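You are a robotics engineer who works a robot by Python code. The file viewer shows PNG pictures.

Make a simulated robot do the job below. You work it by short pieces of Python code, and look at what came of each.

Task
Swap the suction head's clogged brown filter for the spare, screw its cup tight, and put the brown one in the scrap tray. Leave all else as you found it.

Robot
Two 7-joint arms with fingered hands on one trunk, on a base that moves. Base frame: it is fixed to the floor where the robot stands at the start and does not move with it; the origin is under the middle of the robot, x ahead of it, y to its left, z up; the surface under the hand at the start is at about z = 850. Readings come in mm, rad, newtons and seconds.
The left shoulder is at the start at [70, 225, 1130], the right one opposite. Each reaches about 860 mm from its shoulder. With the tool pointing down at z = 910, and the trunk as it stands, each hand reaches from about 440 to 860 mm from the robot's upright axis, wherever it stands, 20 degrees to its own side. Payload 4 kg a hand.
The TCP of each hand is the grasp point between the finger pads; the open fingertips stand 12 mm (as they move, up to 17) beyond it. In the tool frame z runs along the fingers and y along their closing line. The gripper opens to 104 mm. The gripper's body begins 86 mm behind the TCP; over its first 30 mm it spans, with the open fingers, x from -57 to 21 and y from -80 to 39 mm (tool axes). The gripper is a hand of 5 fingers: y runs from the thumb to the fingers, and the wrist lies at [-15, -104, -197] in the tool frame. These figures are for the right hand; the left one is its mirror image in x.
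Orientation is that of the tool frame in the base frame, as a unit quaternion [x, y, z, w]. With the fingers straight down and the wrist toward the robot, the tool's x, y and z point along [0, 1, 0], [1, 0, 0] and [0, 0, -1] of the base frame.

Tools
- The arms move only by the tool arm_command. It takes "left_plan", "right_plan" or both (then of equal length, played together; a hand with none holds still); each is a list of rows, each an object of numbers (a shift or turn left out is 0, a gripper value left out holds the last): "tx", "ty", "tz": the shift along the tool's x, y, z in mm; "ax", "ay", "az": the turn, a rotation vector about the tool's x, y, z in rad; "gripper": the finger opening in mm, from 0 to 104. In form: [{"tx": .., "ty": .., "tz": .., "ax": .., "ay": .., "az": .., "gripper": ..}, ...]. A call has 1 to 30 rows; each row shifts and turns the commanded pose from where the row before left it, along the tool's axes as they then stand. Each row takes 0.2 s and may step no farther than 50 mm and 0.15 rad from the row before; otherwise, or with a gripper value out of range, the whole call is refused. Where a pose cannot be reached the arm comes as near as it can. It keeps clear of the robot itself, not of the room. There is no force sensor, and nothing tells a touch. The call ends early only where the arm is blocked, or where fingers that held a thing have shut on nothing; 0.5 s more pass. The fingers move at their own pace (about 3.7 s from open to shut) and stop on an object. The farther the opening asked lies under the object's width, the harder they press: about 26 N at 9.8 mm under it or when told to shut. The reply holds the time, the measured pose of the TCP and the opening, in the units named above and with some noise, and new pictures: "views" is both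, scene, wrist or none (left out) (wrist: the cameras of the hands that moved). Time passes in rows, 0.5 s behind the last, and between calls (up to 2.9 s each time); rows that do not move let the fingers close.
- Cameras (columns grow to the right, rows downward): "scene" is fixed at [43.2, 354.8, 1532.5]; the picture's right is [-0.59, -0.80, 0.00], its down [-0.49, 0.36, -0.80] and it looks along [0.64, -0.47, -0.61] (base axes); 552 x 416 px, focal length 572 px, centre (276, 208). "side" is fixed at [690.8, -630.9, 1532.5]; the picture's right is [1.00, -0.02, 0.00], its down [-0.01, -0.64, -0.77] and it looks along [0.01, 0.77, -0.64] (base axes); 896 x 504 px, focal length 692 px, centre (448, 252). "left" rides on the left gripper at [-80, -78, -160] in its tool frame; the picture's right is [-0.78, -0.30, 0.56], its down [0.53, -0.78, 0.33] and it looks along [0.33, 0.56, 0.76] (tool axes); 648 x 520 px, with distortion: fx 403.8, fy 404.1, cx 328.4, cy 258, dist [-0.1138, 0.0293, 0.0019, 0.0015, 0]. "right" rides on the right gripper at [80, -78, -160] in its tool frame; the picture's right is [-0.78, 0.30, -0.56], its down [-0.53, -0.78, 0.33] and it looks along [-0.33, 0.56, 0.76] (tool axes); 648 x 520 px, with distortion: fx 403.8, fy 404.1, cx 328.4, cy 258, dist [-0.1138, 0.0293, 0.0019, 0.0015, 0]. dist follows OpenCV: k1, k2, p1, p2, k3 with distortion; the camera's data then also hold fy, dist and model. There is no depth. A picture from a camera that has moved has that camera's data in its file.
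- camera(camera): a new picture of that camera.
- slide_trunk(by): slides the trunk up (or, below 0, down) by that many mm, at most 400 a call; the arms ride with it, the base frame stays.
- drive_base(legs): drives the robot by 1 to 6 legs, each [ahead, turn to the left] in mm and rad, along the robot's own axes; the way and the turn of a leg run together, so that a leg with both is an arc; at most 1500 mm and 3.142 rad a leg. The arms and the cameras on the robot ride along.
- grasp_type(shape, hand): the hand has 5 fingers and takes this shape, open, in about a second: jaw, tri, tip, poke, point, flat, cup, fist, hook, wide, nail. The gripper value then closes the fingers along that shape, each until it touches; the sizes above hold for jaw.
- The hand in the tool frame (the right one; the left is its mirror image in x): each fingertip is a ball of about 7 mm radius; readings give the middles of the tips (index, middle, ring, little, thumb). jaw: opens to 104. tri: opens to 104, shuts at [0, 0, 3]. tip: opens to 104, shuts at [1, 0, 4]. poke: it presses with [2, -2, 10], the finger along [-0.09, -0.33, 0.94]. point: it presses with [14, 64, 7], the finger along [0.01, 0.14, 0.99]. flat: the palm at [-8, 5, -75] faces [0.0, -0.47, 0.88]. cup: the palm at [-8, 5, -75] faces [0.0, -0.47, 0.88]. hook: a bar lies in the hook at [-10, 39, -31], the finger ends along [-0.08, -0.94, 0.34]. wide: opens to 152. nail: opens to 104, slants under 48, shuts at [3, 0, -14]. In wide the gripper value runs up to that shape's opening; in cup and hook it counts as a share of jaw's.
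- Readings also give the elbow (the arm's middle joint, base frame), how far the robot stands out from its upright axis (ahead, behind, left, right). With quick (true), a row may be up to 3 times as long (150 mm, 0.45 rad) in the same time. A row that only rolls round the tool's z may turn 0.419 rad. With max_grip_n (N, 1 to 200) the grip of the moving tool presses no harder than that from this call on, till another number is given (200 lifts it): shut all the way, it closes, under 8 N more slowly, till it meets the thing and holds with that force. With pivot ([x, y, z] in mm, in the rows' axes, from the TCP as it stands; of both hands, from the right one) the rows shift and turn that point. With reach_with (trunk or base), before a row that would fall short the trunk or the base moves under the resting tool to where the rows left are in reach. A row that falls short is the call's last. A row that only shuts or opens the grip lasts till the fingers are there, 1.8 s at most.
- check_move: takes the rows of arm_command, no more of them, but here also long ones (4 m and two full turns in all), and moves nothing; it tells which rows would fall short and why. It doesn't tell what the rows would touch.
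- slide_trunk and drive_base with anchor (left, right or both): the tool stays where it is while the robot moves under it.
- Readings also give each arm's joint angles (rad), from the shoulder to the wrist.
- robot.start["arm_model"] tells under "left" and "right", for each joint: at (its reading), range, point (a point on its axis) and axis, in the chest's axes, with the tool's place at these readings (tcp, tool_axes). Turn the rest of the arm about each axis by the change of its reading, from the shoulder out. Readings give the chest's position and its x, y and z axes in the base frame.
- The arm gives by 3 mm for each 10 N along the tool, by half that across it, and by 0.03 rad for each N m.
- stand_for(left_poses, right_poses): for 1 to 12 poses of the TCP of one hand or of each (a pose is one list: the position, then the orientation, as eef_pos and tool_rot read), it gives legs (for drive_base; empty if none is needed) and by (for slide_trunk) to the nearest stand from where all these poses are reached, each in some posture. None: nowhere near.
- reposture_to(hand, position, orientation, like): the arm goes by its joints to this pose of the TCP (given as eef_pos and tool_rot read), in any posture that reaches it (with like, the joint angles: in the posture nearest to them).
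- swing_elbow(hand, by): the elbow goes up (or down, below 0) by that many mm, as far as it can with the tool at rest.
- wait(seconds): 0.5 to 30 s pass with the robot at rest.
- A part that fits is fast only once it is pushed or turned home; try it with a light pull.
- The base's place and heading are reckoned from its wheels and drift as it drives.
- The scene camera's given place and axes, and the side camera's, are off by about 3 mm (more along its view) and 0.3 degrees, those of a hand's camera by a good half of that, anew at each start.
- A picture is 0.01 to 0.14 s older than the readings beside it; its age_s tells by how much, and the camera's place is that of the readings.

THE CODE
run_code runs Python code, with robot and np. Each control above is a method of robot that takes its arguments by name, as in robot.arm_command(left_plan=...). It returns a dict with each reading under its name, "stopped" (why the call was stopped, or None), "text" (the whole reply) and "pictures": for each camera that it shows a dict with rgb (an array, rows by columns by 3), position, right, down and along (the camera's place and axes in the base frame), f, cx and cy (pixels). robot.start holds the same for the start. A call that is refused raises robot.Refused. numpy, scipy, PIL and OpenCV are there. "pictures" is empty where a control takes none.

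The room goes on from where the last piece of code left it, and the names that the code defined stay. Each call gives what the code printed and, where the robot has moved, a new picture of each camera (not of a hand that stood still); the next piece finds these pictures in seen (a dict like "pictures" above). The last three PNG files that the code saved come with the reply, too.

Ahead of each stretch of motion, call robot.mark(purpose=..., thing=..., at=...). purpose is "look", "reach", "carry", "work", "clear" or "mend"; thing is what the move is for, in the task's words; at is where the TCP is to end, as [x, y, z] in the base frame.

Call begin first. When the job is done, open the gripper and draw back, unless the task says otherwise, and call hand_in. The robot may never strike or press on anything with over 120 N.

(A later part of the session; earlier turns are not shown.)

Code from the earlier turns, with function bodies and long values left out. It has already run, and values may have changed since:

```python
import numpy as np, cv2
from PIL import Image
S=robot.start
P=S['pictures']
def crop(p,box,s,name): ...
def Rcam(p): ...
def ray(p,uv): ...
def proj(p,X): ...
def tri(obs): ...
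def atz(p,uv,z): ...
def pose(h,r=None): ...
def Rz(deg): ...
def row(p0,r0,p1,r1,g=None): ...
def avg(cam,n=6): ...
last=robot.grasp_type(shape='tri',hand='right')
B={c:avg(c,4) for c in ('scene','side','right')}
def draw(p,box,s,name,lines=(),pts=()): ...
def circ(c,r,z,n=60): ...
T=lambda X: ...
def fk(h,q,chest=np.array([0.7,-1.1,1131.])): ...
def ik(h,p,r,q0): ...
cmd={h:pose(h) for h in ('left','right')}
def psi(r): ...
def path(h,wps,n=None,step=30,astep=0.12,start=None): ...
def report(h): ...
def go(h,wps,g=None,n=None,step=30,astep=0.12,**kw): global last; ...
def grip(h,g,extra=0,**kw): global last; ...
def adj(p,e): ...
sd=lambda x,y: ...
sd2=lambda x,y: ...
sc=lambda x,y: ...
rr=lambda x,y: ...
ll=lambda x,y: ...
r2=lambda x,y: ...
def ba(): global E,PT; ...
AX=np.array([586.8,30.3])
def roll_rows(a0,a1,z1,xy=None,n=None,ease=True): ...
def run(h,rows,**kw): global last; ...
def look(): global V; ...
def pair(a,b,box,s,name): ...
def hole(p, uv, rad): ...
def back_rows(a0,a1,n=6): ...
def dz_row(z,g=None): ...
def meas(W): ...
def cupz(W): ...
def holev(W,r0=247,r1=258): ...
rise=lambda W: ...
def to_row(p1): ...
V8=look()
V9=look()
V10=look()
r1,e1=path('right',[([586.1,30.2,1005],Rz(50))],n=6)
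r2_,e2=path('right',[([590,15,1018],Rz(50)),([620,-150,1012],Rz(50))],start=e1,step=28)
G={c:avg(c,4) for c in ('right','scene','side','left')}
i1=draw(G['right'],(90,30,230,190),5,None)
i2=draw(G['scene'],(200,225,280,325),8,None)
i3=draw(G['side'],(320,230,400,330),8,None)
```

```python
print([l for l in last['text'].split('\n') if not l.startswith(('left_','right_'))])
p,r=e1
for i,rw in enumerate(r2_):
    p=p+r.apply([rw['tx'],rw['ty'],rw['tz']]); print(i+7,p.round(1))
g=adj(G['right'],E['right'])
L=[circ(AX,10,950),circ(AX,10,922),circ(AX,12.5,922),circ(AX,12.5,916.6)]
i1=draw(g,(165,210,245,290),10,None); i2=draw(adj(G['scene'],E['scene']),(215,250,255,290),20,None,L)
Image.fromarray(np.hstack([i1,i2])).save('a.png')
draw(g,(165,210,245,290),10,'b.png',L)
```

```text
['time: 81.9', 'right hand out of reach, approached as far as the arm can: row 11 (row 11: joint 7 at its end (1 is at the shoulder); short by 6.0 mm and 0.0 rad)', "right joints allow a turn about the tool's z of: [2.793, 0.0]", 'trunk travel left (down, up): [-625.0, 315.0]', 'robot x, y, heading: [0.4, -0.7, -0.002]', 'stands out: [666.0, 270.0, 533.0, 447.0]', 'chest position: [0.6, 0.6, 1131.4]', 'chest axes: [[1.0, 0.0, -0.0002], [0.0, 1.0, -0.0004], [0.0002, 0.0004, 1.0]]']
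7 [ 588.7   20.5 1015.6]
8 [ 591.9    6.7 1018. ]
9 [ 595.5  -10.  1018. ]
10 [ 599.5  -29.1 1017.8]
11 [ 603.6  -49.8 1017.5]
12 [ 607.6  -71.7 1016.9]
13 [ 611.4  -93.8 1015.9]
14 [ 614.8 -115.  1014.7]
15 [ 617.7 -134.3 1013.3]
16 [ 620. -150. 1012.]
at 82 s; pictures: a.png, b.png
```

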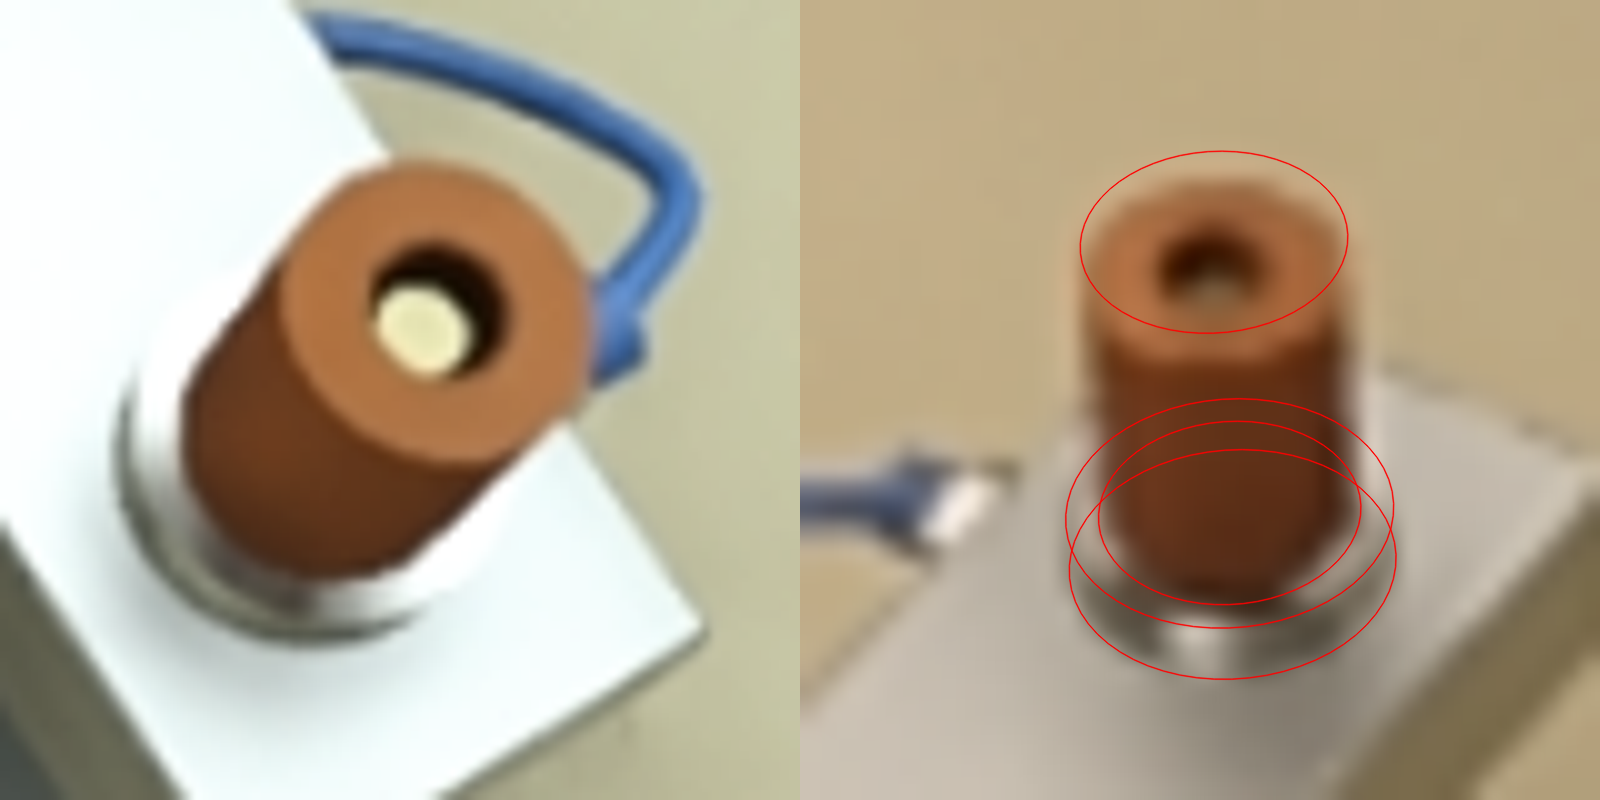

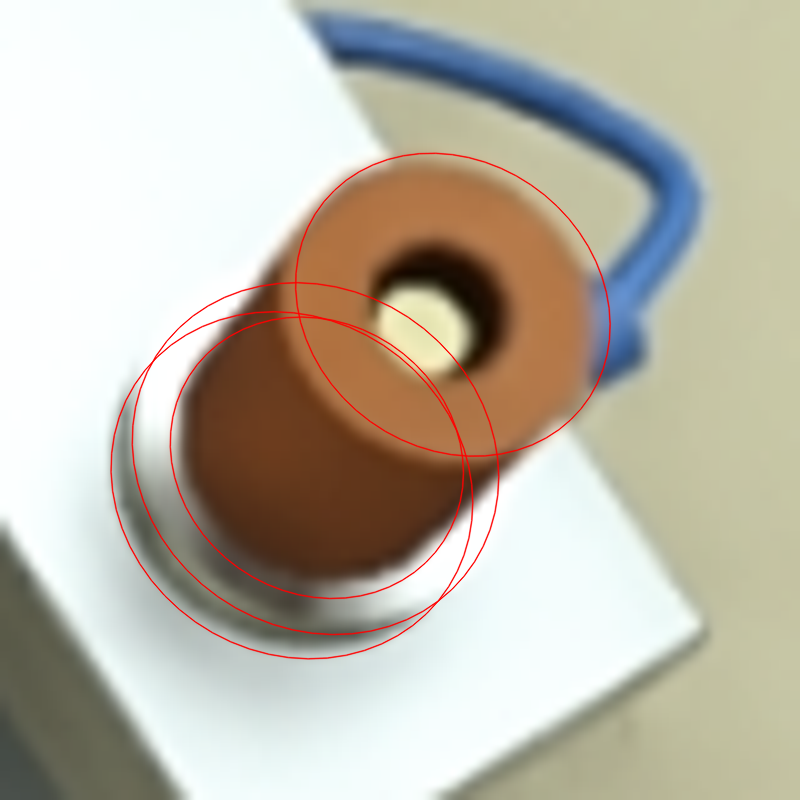

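```python
cmd['right']=(np.array([603.6,-49.8,1017.5]),Rz(50))
cmd['left']=(np.array([528.6,234.5,1059.7]),Rz(0))
rr_,er=path('right',[([560,-170,1012],Rz(30))],n=8)
lr_,el=path('left',[([574,75,1032],Rz(-16)),([586.8,30.3,985],Rz(-20))],n=13)
lr_[0]['gripper']=40.
lr_=[dict(tx=0.,gripper=40.)]*2+lr_; rr_=rr_+[dict(tx=0.)]*(len(lr_)-len(rr_))
c=robot.check_move(left_plan=lr_,right_plan=rr_); print(c['text'])
if 'fall short' not in c['text'].replace('would not fall short',''):
    robot.mark(purpose='reach',thing='brown filter',at=[587,30,942])
    last=robot.grasp_type(shape='tri',hand='left')
    last=robot.arm_command(left_plan=lr_,right_plan=rr_); cmd['left']=el; cmd['right']=er
    report('left');report('right')
    H={c:avg(c,4) for c in ('right','scene','side','left')}; Hr=last
    p0,r0=pose('left')
    draw(adj(H['left'],E['left']),(240,220,480,440),5,'a.png',[circ(AX,10,947.3),circ(AX,10,923)],[T(t) for t in last['left_fingertips']])
```

```text
every row is in reach
left fingertips at the last pose, as now bent (base frame): [[640.0, 6.0, 982.0], [647.0, 21.0, 981.0], [653.0, 37.0, 985.0], [656.0, 52.0, 1004.0], [532.0, 51.0, 983.0]]
right fingertips at the last pose, as now bent (base frame): [[570.0, -146.0, 1007.0], [578.0, -161.0, 1008.0], [568.0, -187.0, 1078.0], [573.0, -198.0, 1082.0], [540.0, -174.0, 1009.0]]
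left t 86.3 pos [587.2  31.3 983.6] psi -19.8 err [ 0.4  1.  -1.4] [0.38 0.26 0.21] w 39.8 stopped None
  tips [[-10.0, 26.8, 4.4], [7.6, 26.7, 3.7], [-0.7, -28.3, 3.0], [25.0, -7.1, -55.4]] q [1.276, 0.382, -1.019, 1.703, 0.867, -1.569, 0.733]
right t 86.3 pos [ 558.8 -162.6 1011.5] psi 30.1 err [-1.2  7.4 -0.5] [0.21 0.14 0.1 ] w 19.1 stopped None
  tips [[10.1, 18.1, 4.2], [-9.5, 17.8, 3.9], [1.8, -20.8, 2.7], [-24.8, -5.0, -66.0]] q [1.695, 0.902, -1.48, 1.866, -1.73, 1.147, -2.649]
at 86 s; pictures: scene, right, left, side, a.png
```

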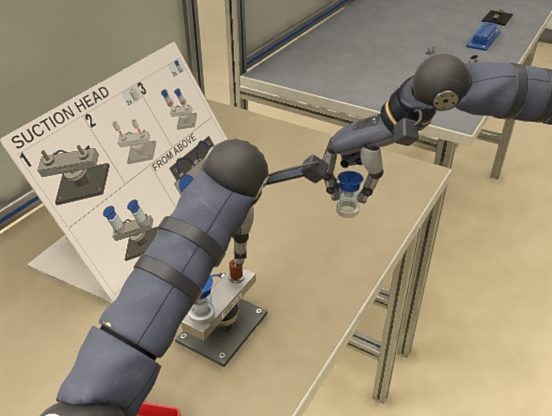

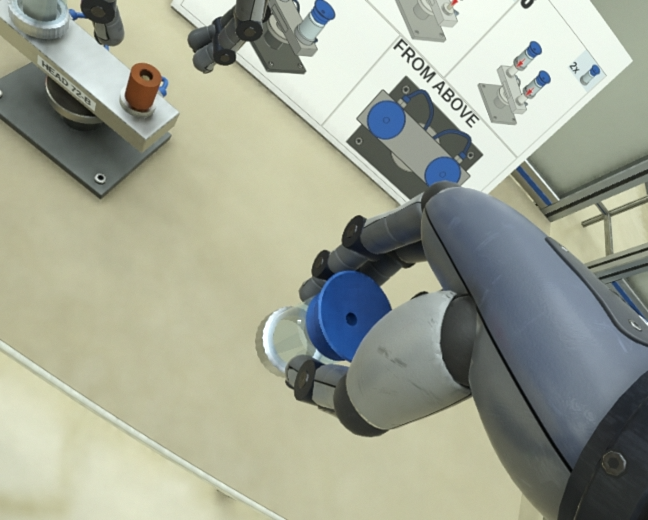

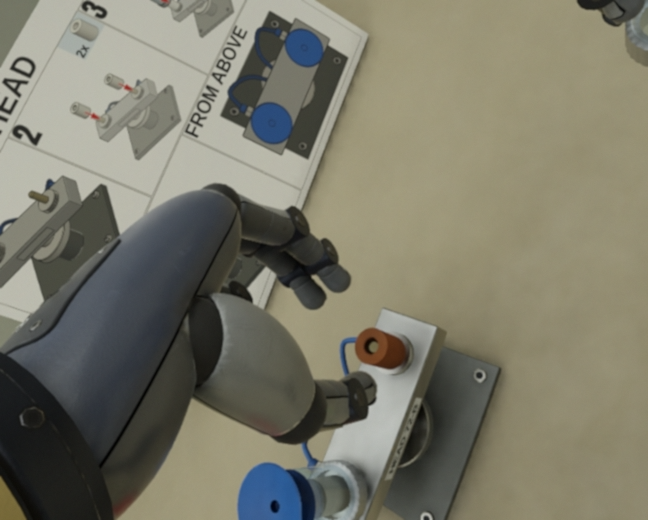

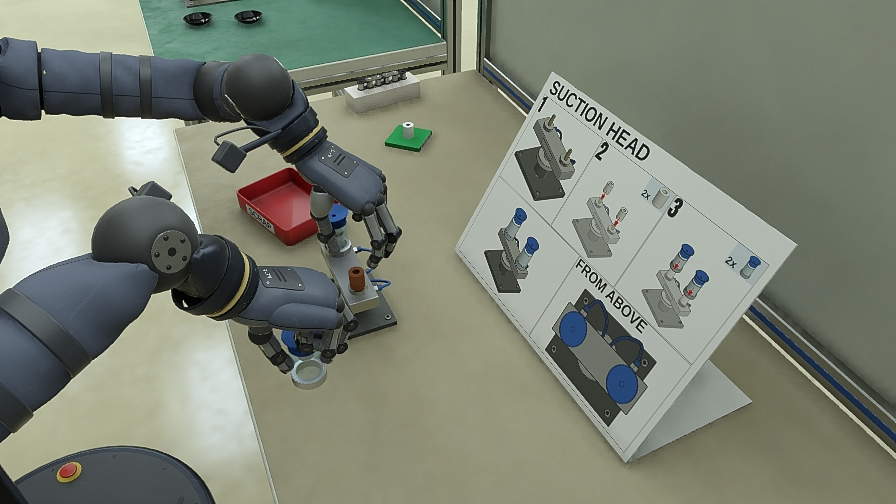

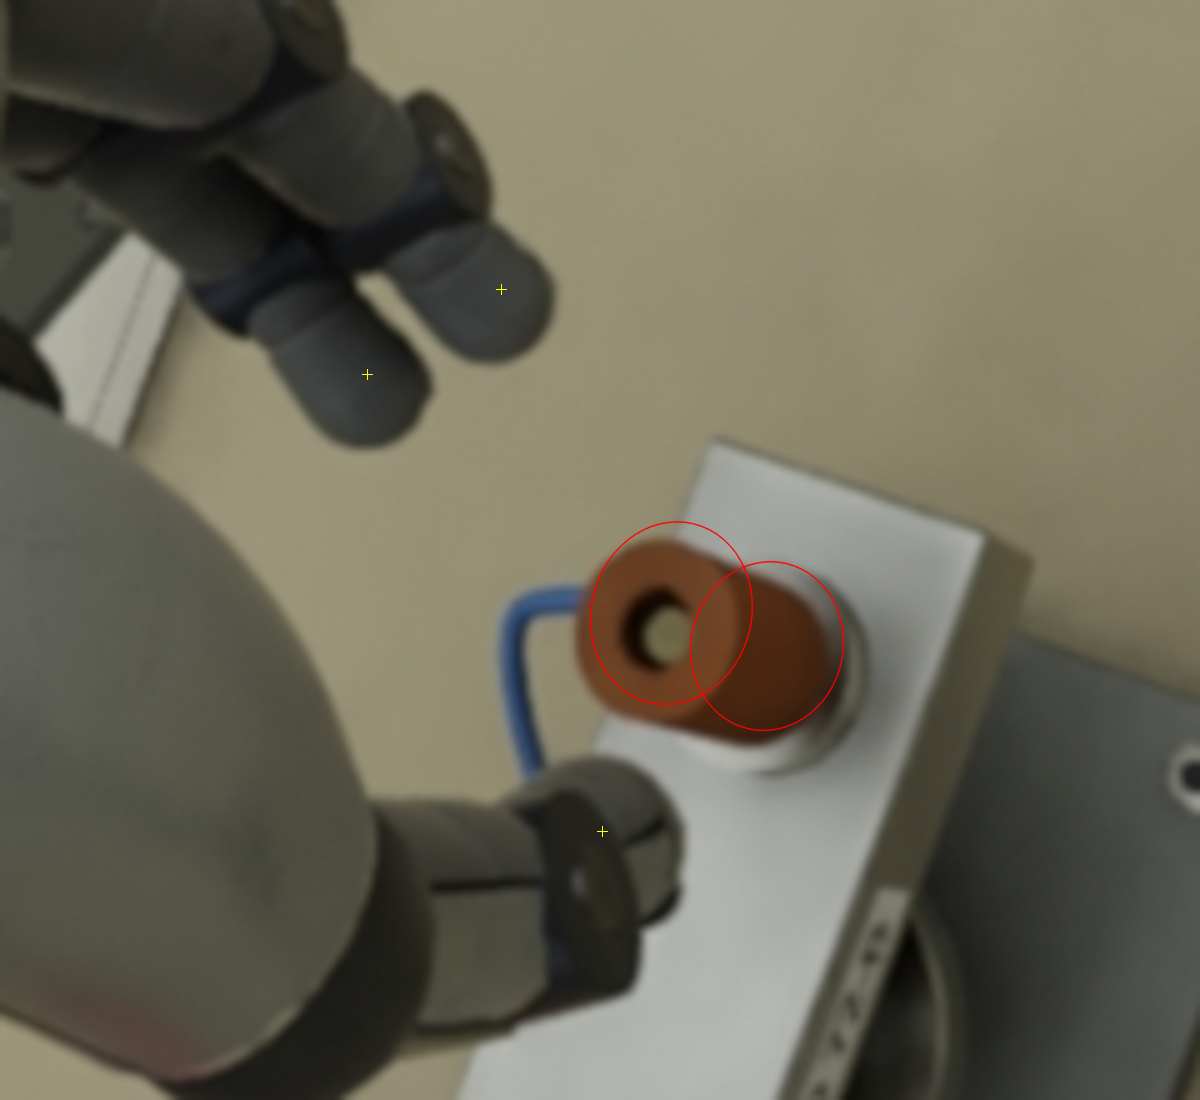

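```python
cmd['right']=(np.array([559.8,-163.3,1012.]),Rz(30))
rows,e=path('left',[([586.5,30.3,942.5],Rz(-20))],n=6); cmd['left']=e
rows[1]['gripper']=30.
run('left',rows+[dict(tx=0.),dict(gripper=0.)],max_grip_n=10)
I={c:avg(c,3) for c in ('right','side','left')}; Ir=last
def three(W,name='a.png'):
    i1=draw(W['left'],(280,250,430,410),5,None); i2=draw(W['right'],(100,20,200,134),7,None); i3=draw(W['side'],(325,230,395,310),10,None)
    Image.fromarray(np.hstack([i1[:798],i2,i3[:798]])).save(name)
three(I)
```

```text
left t 89.5 pos [585.9  29.9 942. ] psi -19.8 err [-0.6 -0.4 -0.5] [0.28 0.2  0.21] w 13.4 stopped None
  tips [[-9.0, 11.8, 3.0], [9.3, 11.2, 3.9], [0.1, -14.6, 2.3], [25.1, -6.9, -60.3]] q [1.197, 0.4, -1.051, 1.719, 0.805, -1.503, 0.742]
  fk [586.9  31.5 940.9] -19.8
at 89 s; pictures: scene, left, side
```

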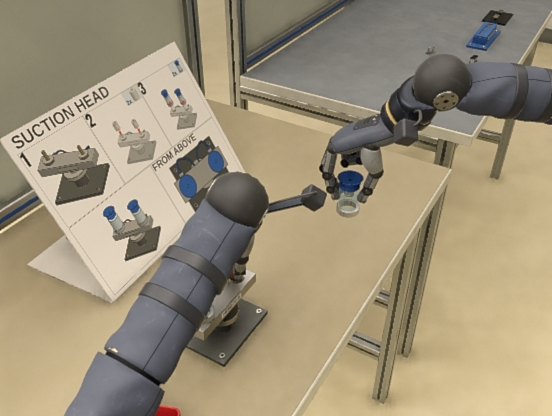

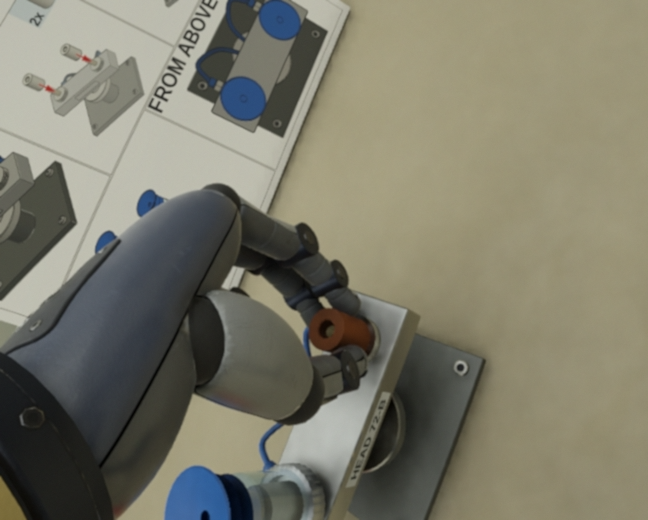

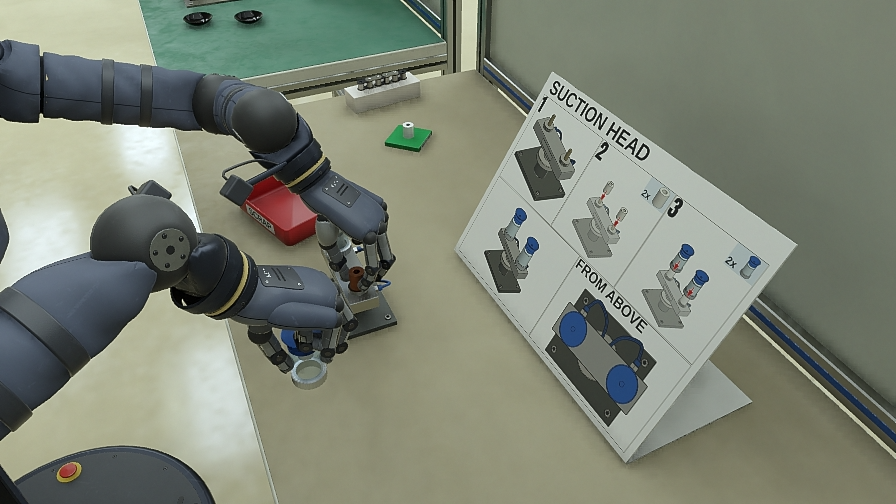

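```python
three(I,'i0.png')
robot.mark(purpose='carry',thing='brown filter to the scrap tray',at=[450,288,872])
go('left',[([586.5,30.3,970.5],Rz(-20))],n=6)
J={c:avg(c,3) for c in ('right','side','left')}; Jr=last
three(J,'i1.png')
```

```text
left t 91.0 pos [587.6  32.7 969.3] psi -19.8 err [ 1.1  2.4 -1.2] [0.28 0.2  0.21] w 11.7 stopped None
  tips [[-9.7, 11.7, 4.0], [9.3, 11.2, 3.9], [0.1, -14.6, 2.3], [25.2, -4.3, -66.7]] q [1.244, 0.387, -1.023, 1.71, 0.841, -1.55, 0.731]
at 91 s; pictures: scene, left, side
```

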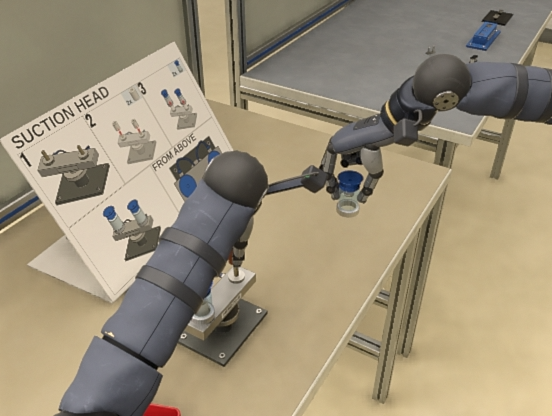

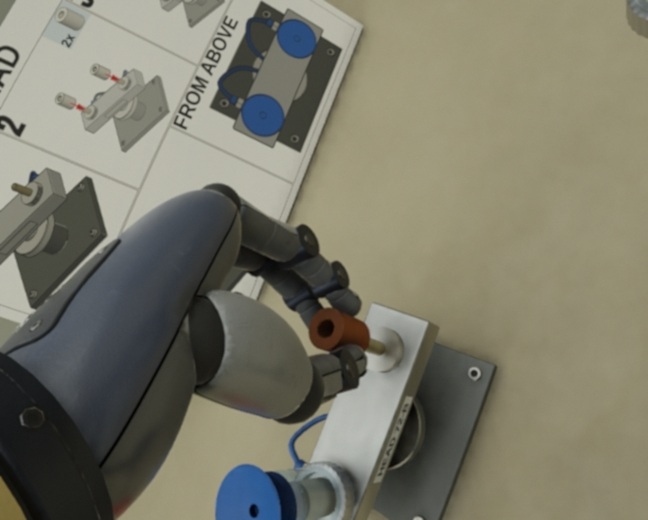

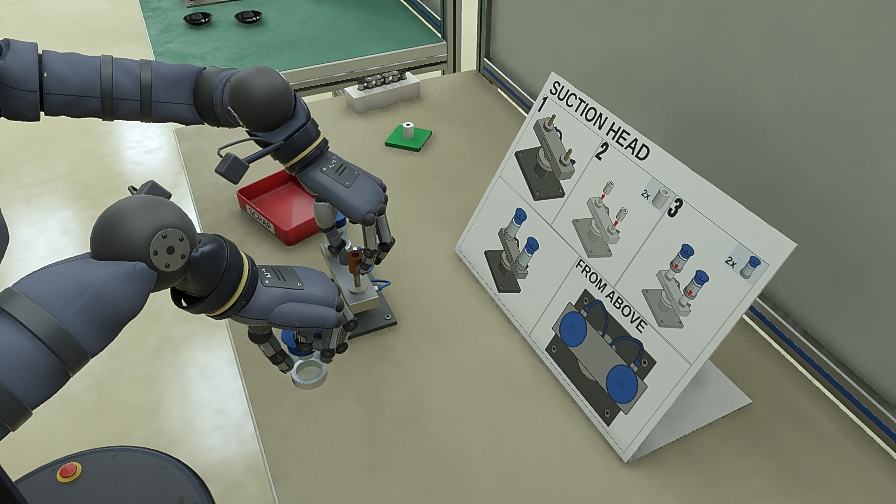

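```python
rows,e=path('left',[([586,34,1012],Rz(-20)),([555,110,1032],Rz(-13)),([470,255,975],Rz(0)),([452,286,925],Rz(2)),([452,286,872],Rz(2))],step=28)
c=robot.check_move(left_plan=rows); print(len(rows),c['text'])
assert c['text'].startswith('every')
cmd['left']=e; run('left',rows)
K={c:avg(c,3) for c in ('right','side','left','scene')}; Kr=last
a=np.array(Image.open('i0.png'));b=np.array(Image.open('i1.png')); Image.fromarray(np.vstack([a,b])).save('ref.png')
Image.fromarray(np.hstack([draw(K['side'],(230,150,350,250),7,None),draw(K['right'],(100,30,200,130),7,None)])).save('k.png')
```

```text
19 every row is in reach
left fingertips at the last pose, as now bent (base frame): [[465.0, 278.0, 868.0], [464.0, 296.0, 868.0], [448.0, 312.0, 938.0], [445.0, 324.0, 943.0], [438.0, 286.0, 869.0]]
left t 95.2 pos [452.  287.4 871.4] psi 1.6 err [ 0.   1.4 -0.6] [ 0.24  0.09 -0.38] w 11.7 stopped None
  tips [[-8.3, 12.1, 4.0], [9.3, 11.2, 3.9], [0.1, -14.6, 2.3], [25.2, -4.3, -66.7]] q [0.66, 1.274, -0.801, 2.318, 0.777, -1.286, 1.025]
  fk [452.5 287.5 870.7] 1.6
at 95 s; pictures: scene, left, side, k.png
```

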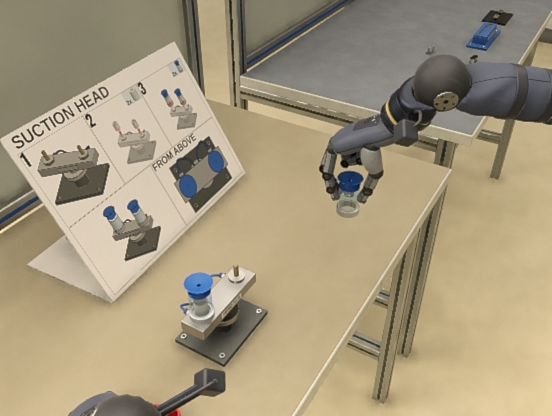

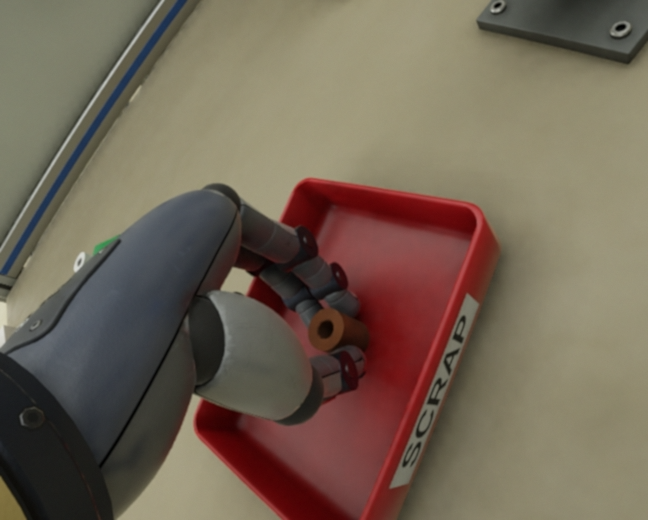

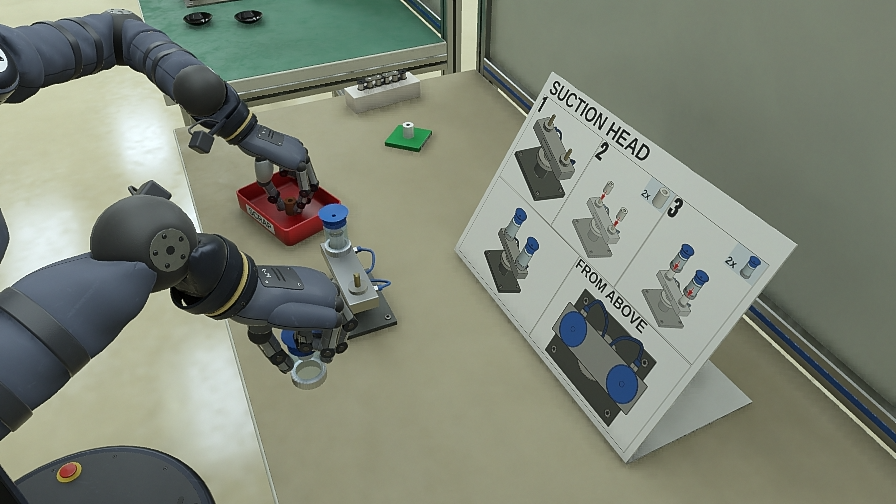

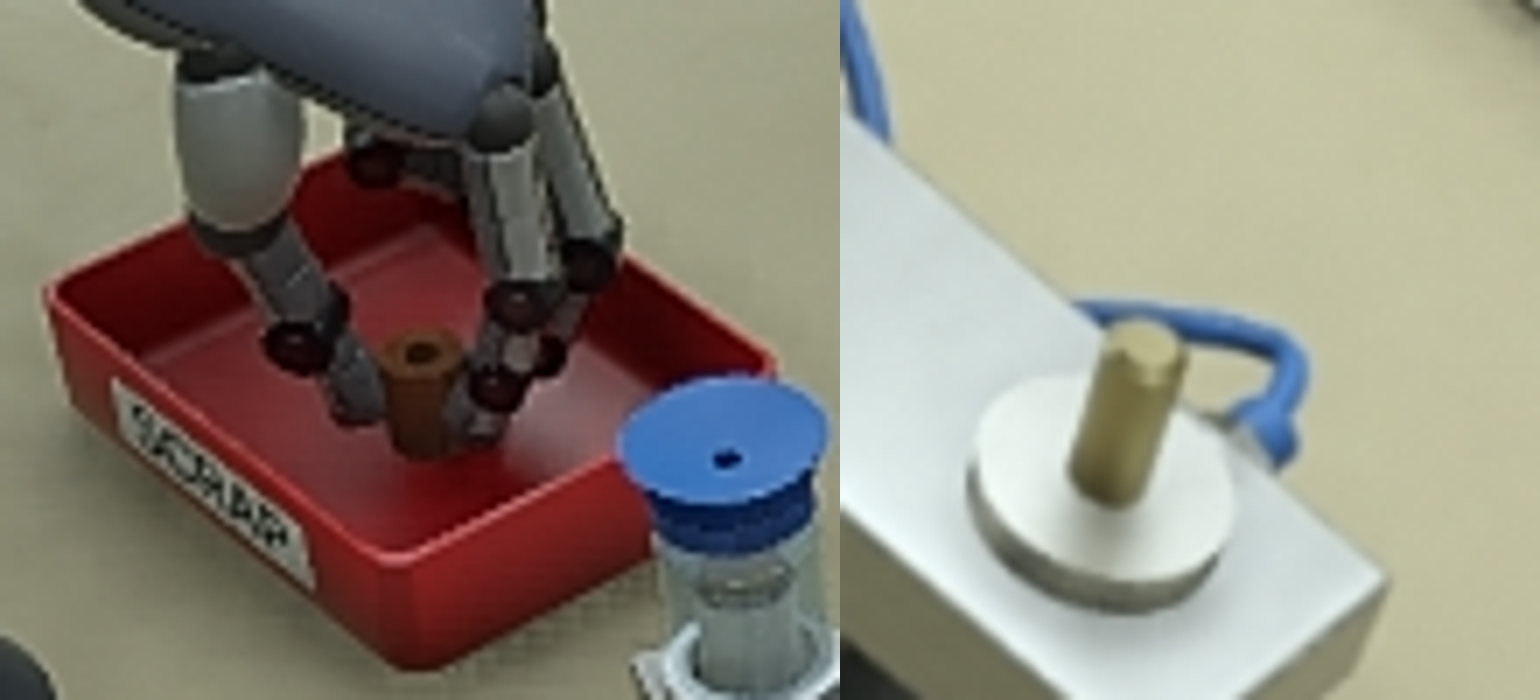

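```python
sp,res=tri([(adj(K['side'],E['side']),(350+523/9,60+583/9)),(adj(K['left'],E['left']),(80,262))]); print(sp,res)
assert abs(sp[0]-636)<12 and abs(sp[1]-518)<25 and abs(sp[2]-883)<12
robot.mark(purpose='clear',thing='brown filter in the scrap tray',at=[452,286,872])
grip('left',36)
robot.mark(purpose='reach',thing='spare filter',at=[float(sp[0]),float(sp[1]),float(sp[2]-5)])
rows,e=path('left',[([452,287,920],Rz(2)),([490,335,955],Rz(4)),([sp[0]-20,sp[1]-25,950],Rz(10)),([sp[0],sp[1]-1,sp[2]+32],Rz(10))],step=28)
c=robot.check_move(left_plan=rows+[dict(tz=38.)]); print(len(rows),c['text'][:80])
assert c['text'].startswith('every')
cmd['left']=e; run('left',rows)
M={c:avg(c,3) for c in ('side','left')}; Mr=last
p0,r0=pose('left')
L=[circ(sp,10,sp[2]),circ(sp,10,sp[2]-24)]
Image.fromarray(np.hstack([draw(adj(M['left'],E['left']),(280,240,480,420),5,None,L,[T(t) for t in last['left_fingertips']]),draw(adj(M['side'],E['side']),(370,70,450,160),10,None,L,[T(t) for t in last['left_fingertips']])])).save('a.png')
```

```text
[638.4 520.2 882. ] [array([-0. , -0.3]), array([ 0.8, -0. ])]
left t 96.8 pos [453.7 286.3 871.9] psi 1.6 err [ 1.7  0.3 -0.1] [ 0.32  0.01 -0.38] w 34.3 stopped None
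  tips [[-8.3, 25.0, 3.8], [9.0, 25.2, 3.2], [-0.1, -25.7, 3.3], [25.5, -7.9, -54.8]] q [0.661, 1.274, -0.801, 2.318, 0.777, -1.286, 1.026]
17 every row is in reach
left fingertips at the last pose, as now bent (base frame)
left t 100.8 pos [639.4 521.3 913.1] psi 10.1 err [ 1.   2.1 -0.9] [-0.01  0.16  0.07] w 34.8 stopped None
  tips [[-8.3, 25.0, 3.8], [9.0, 25.2, 3.2], [-0.1, -25.7, 3.3], [25.5, -7.9, -54.8]] q [1.005, 1.026, -0.695, 1.206, 1.047, -1.176, 0.188]
  fk [639.3 519.7 913.7] 9.9
at 101 s; pictures: scene, left, side, a.png
```

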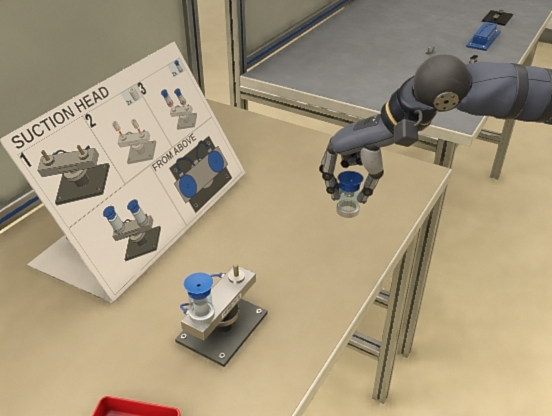

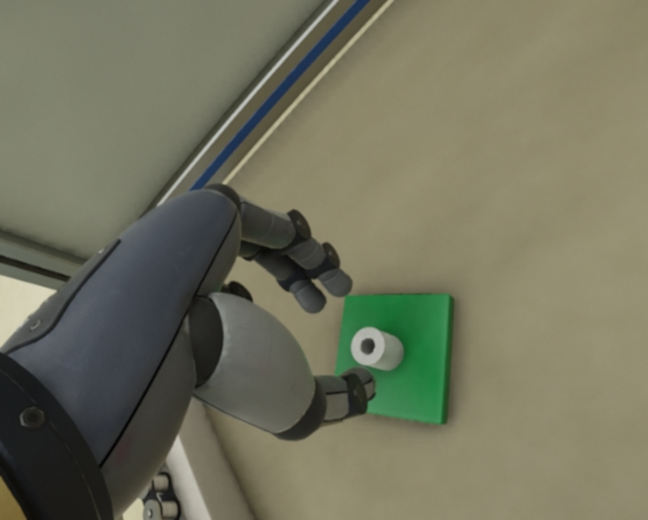

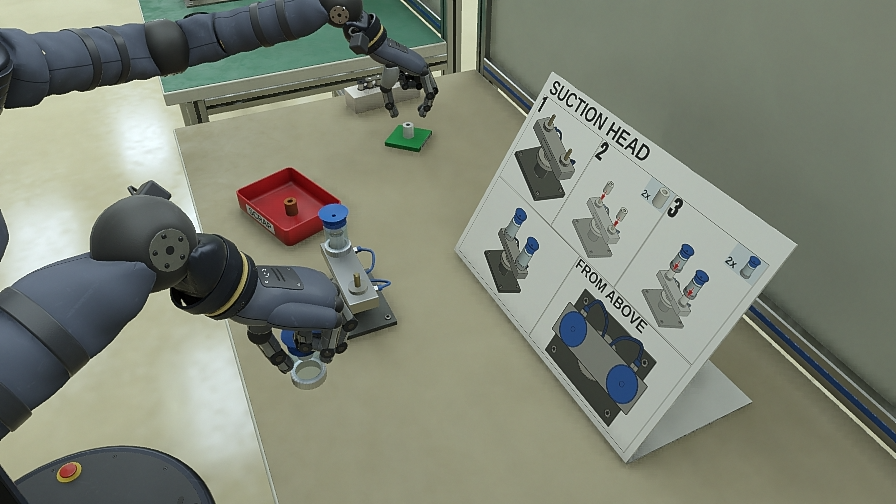

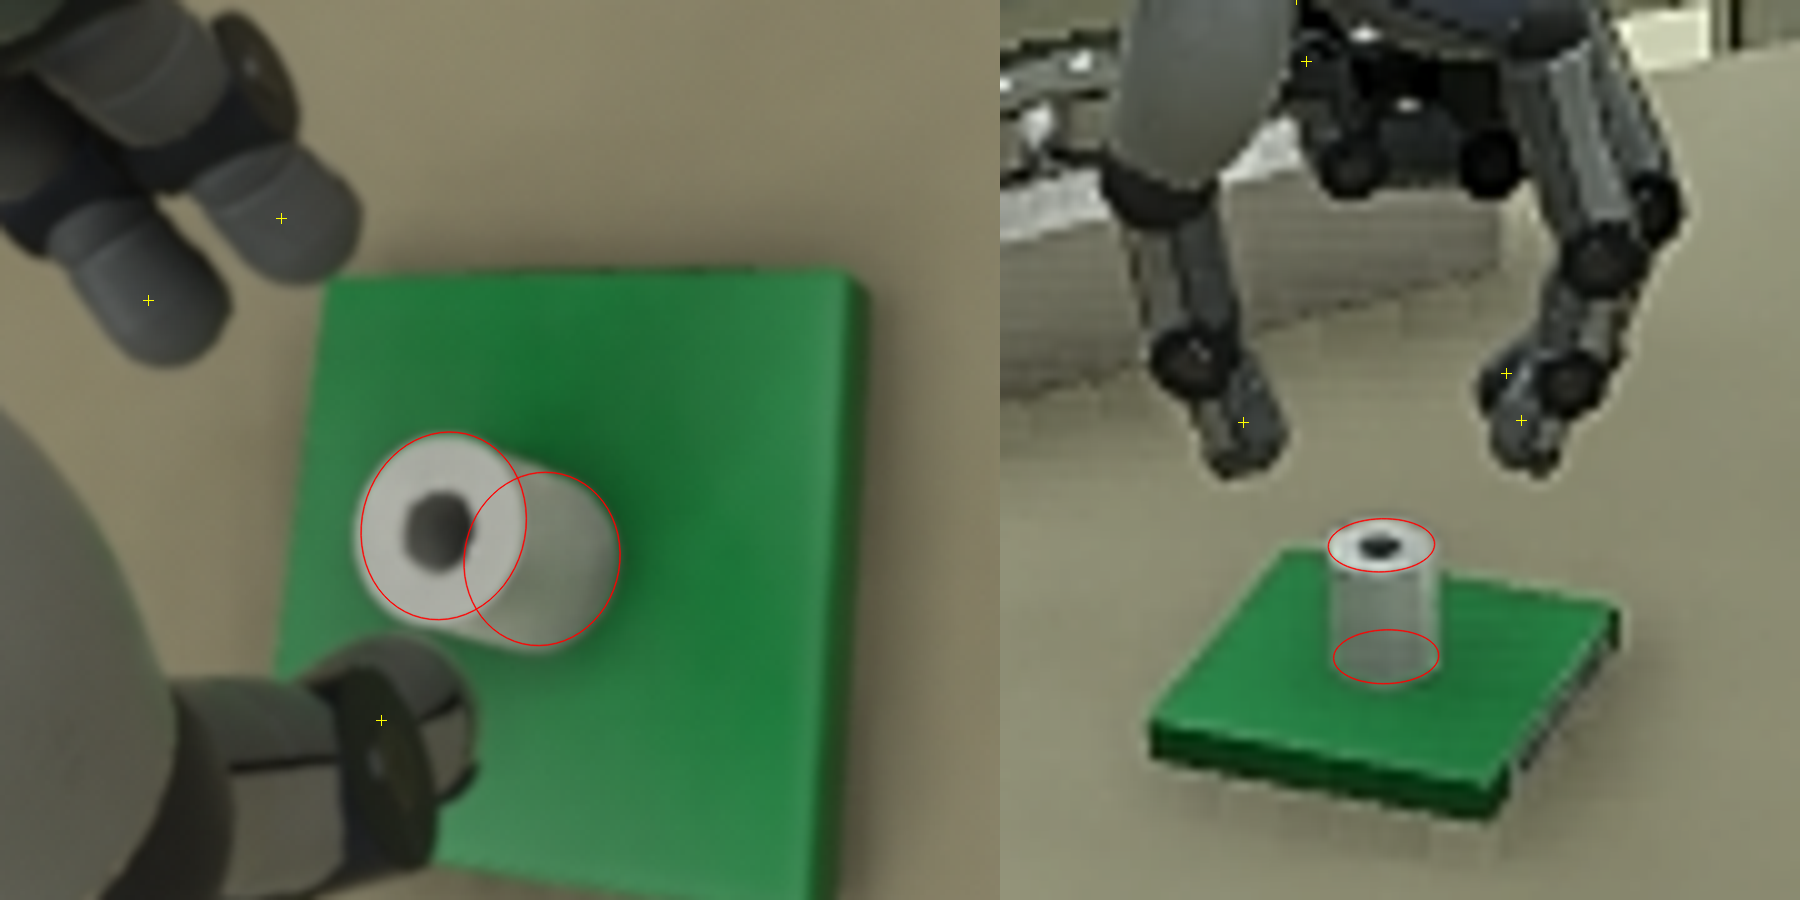

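```python
sp2,res=tri([(adj(M['side'],E['side']),(350+523/9,60+583/9)),(adj(M['left'],E['left']),(367.8,346.2)),(adj(K['left'],E['left']),(80,262))]); print(sp2,res)
def toolcam(h):
    p=dict(P[h]); pp,r=pose(h,S); R=r.inv().as_matrix()@Rcam(P[h])
    p['position']=np.array([80. if h=='right' else -80.,-78,-160]); p['right'],p['down'],p['along']=R.T; return adj(p,E[h])
TL=toolcam('left'); TR=toolcam('right')
a=atz(TL,(371.6,346),36.8); b=atz(TL,(367.8,346.2),913.5-sp2[2]); print(a,b)
d=Rz(10).apply(np.r_[(b-a)[:2],0]); print(d)
tgt=cmd['left'][0]+d; tgt[2]=sp2[2]-4.8
assert np.linalg.norm(d)<4
rows,e=path('left',[(tgt,Rz(10))],n=6); cmd['left']=e
rows[2]['gripper']=28.
run('left',rows+[dict(tx=0.),dict(gripper=0.)],max_grip_n=10)
N={c:avg(c,3) for c in ('side','left')}; Nr=last
pair(I['left'],N['left'],(285,270,405,390),6,'a.png')
```

```text
[638.2 520.5 881.9] [array([-0.1, -0.4]), array([ 0.1, -0.8]), array([0.7, 0.3])]
[ 1.41462553 -0.90907526 36.8       ] [ 1.35957212 -2.01887718 31.6       ]
[-1.08338161 -0.24693211  0.        ]
left t 104.0 pos [639.3 520.3 877.1] psi 10.1 err [2.  1.3 0. ] [-0.01  0.16  0.07] w 14.3 stopped None
  tips [[-9.2, 13.0, 3.2], [9.3, 12.7, 2.9], [-0.2, -15.1, 3.3], [23.9, -8.3, -60.7]] q [0.955, 1.035, -0.74, 1.201, 1.061, -1.086, 0.208]
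  fk [639.2 519.9 877.5] 10.0
at 104 s; pictures: scene, left, side, a.png
```

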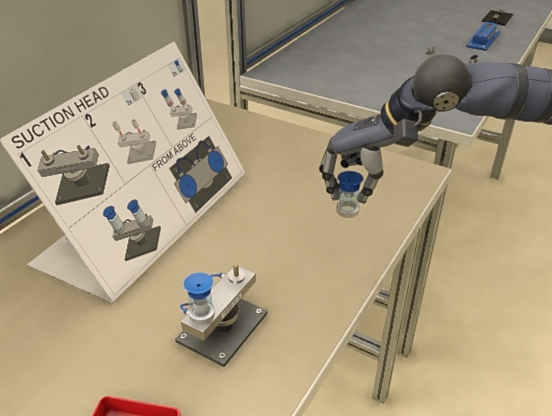

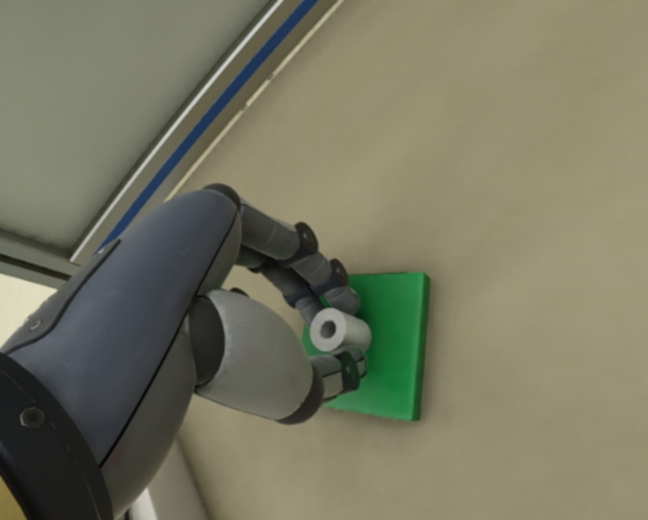

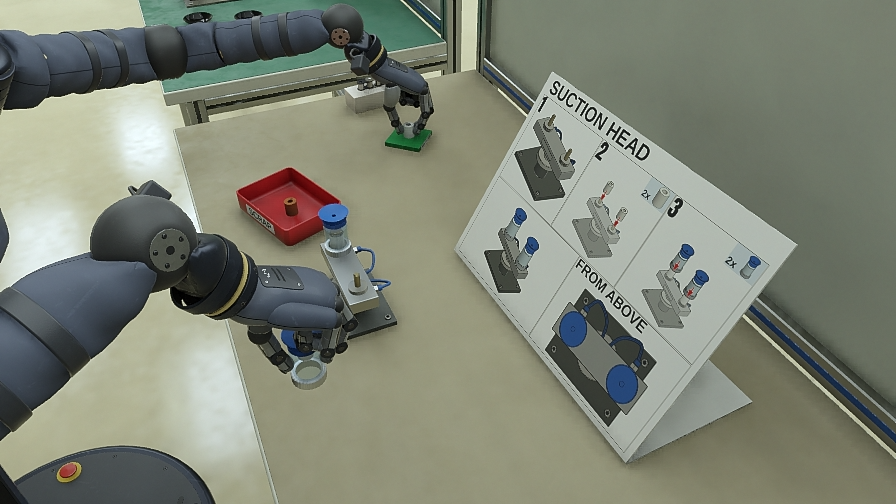

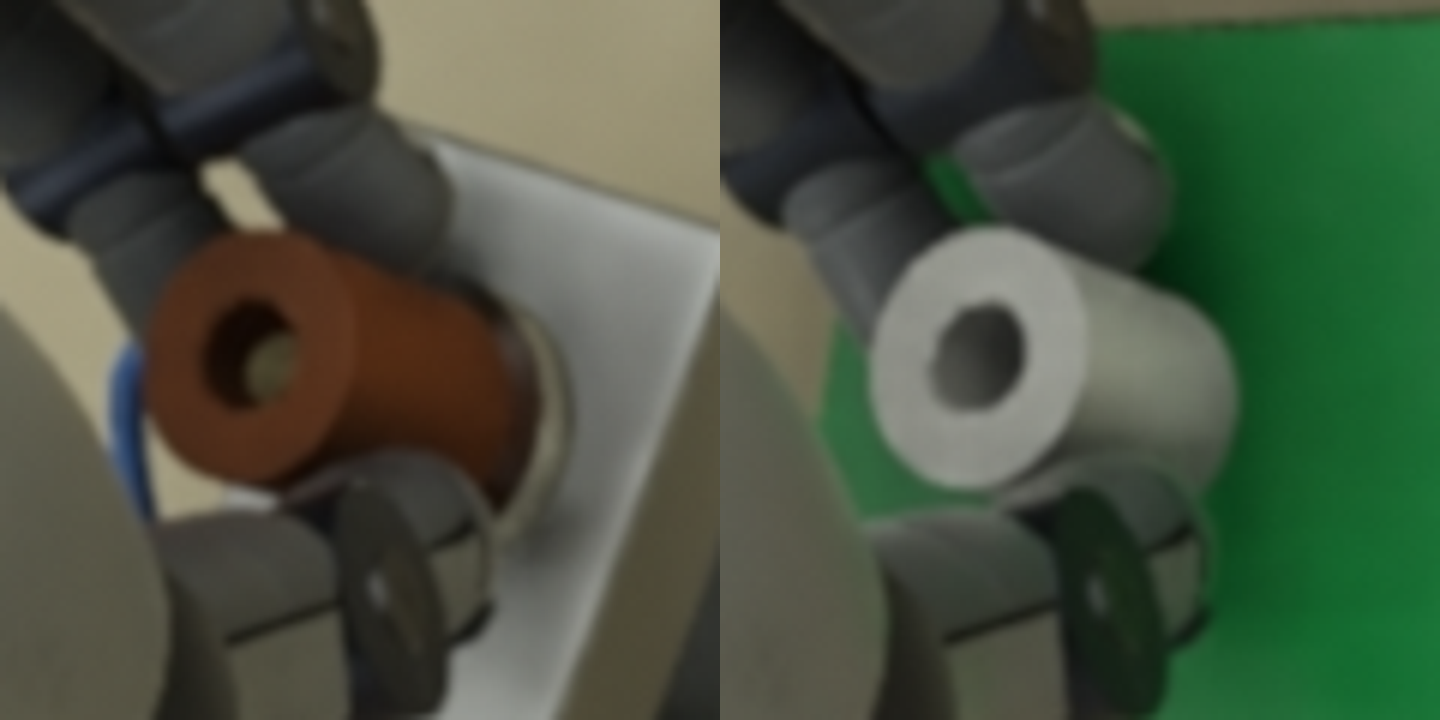

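```python
robot.mark(purpose='carry',thing='spare filter onto the pin',at=[586.5,30.3,942])
x,y,z=cmd['left'][0]
rows,e=path('left',[([x,y-2,z+30],Rz(10)),([620,400,985],Rz(3)),([595,140,1028],Rz(-14)),([587,45,1015],Rz(-20)),([586.5,30.3,992],Rz(-20)),([586.5,30.3,970.5],Rz(-20))],step=30)
c=robot.check_move(left_plan=rows); print(len(rows),c['text'][:80])
assert c['text'].startswith('every')
cmd['left']=e; run('left',rows)
O={c:avg(c,3) for c in ('right','side','left')}; Or=last
three(O,'i2.png')
a=np.array(Image.open('i1.png'));b=np.array(Image.open('i2.png')); Image.fromarray(np.vstack([a,b])).save('ref2.png')
```

```text
25 every row is in reach
left fingertips at the last pose, as now bent (base frame)
left t 109.4 pos [588.2  31.5 970.6] psi -20.2 err [1.7 1.2 0.1] [ 0.04 -0.25 -0.2 ] w 14.3 stopped None
  tips [[-7.6, 13.1, 2.2], [9.3, 12.7, 2.9], [0.0, -14.1, 1.9], [25.0, -4.0, -66.0]] q [1.232, 0.387, -1.016, 1.716, 0.829, -1.543, 0.724]
  fk [587.7  31.4 969.7] -20.2
at 109 s; pictures: scene, left, side
```

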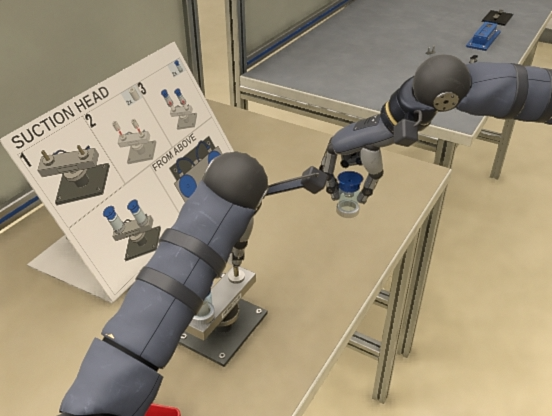

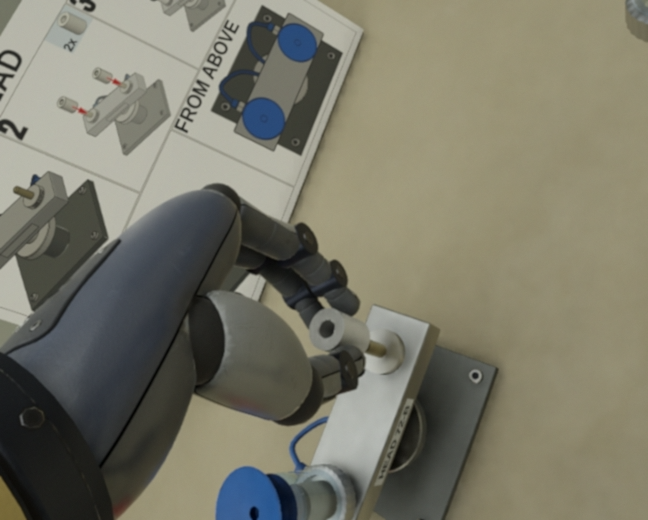

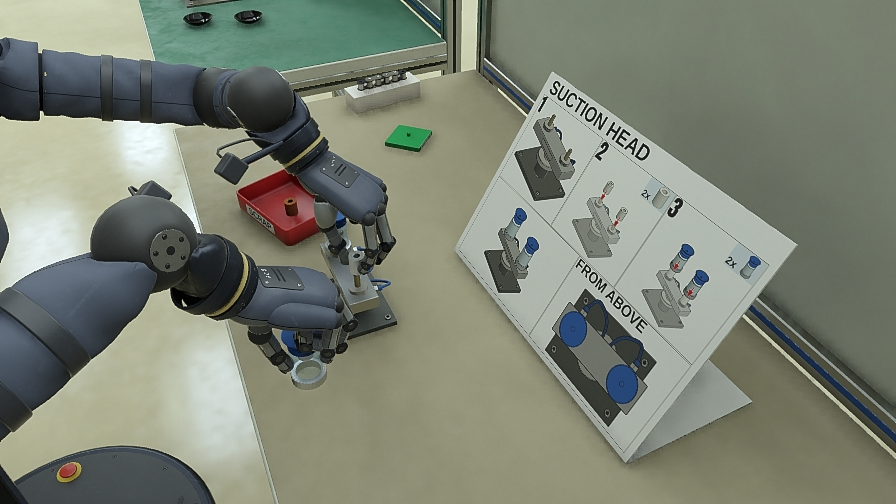

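```python
def three2(W):
    return np.hstack([draw(W['left'],(300,295,415,385),7,None),draw(W['right'],(115,25,190,115),7,None),draw(W['side'],(338,245,376,290),14,None)])
Image.fromarray(np.vstack([three2(J),three2(O)])).save('cmp.png')
```

```text
at 109 s; pictures: cmp.png
```

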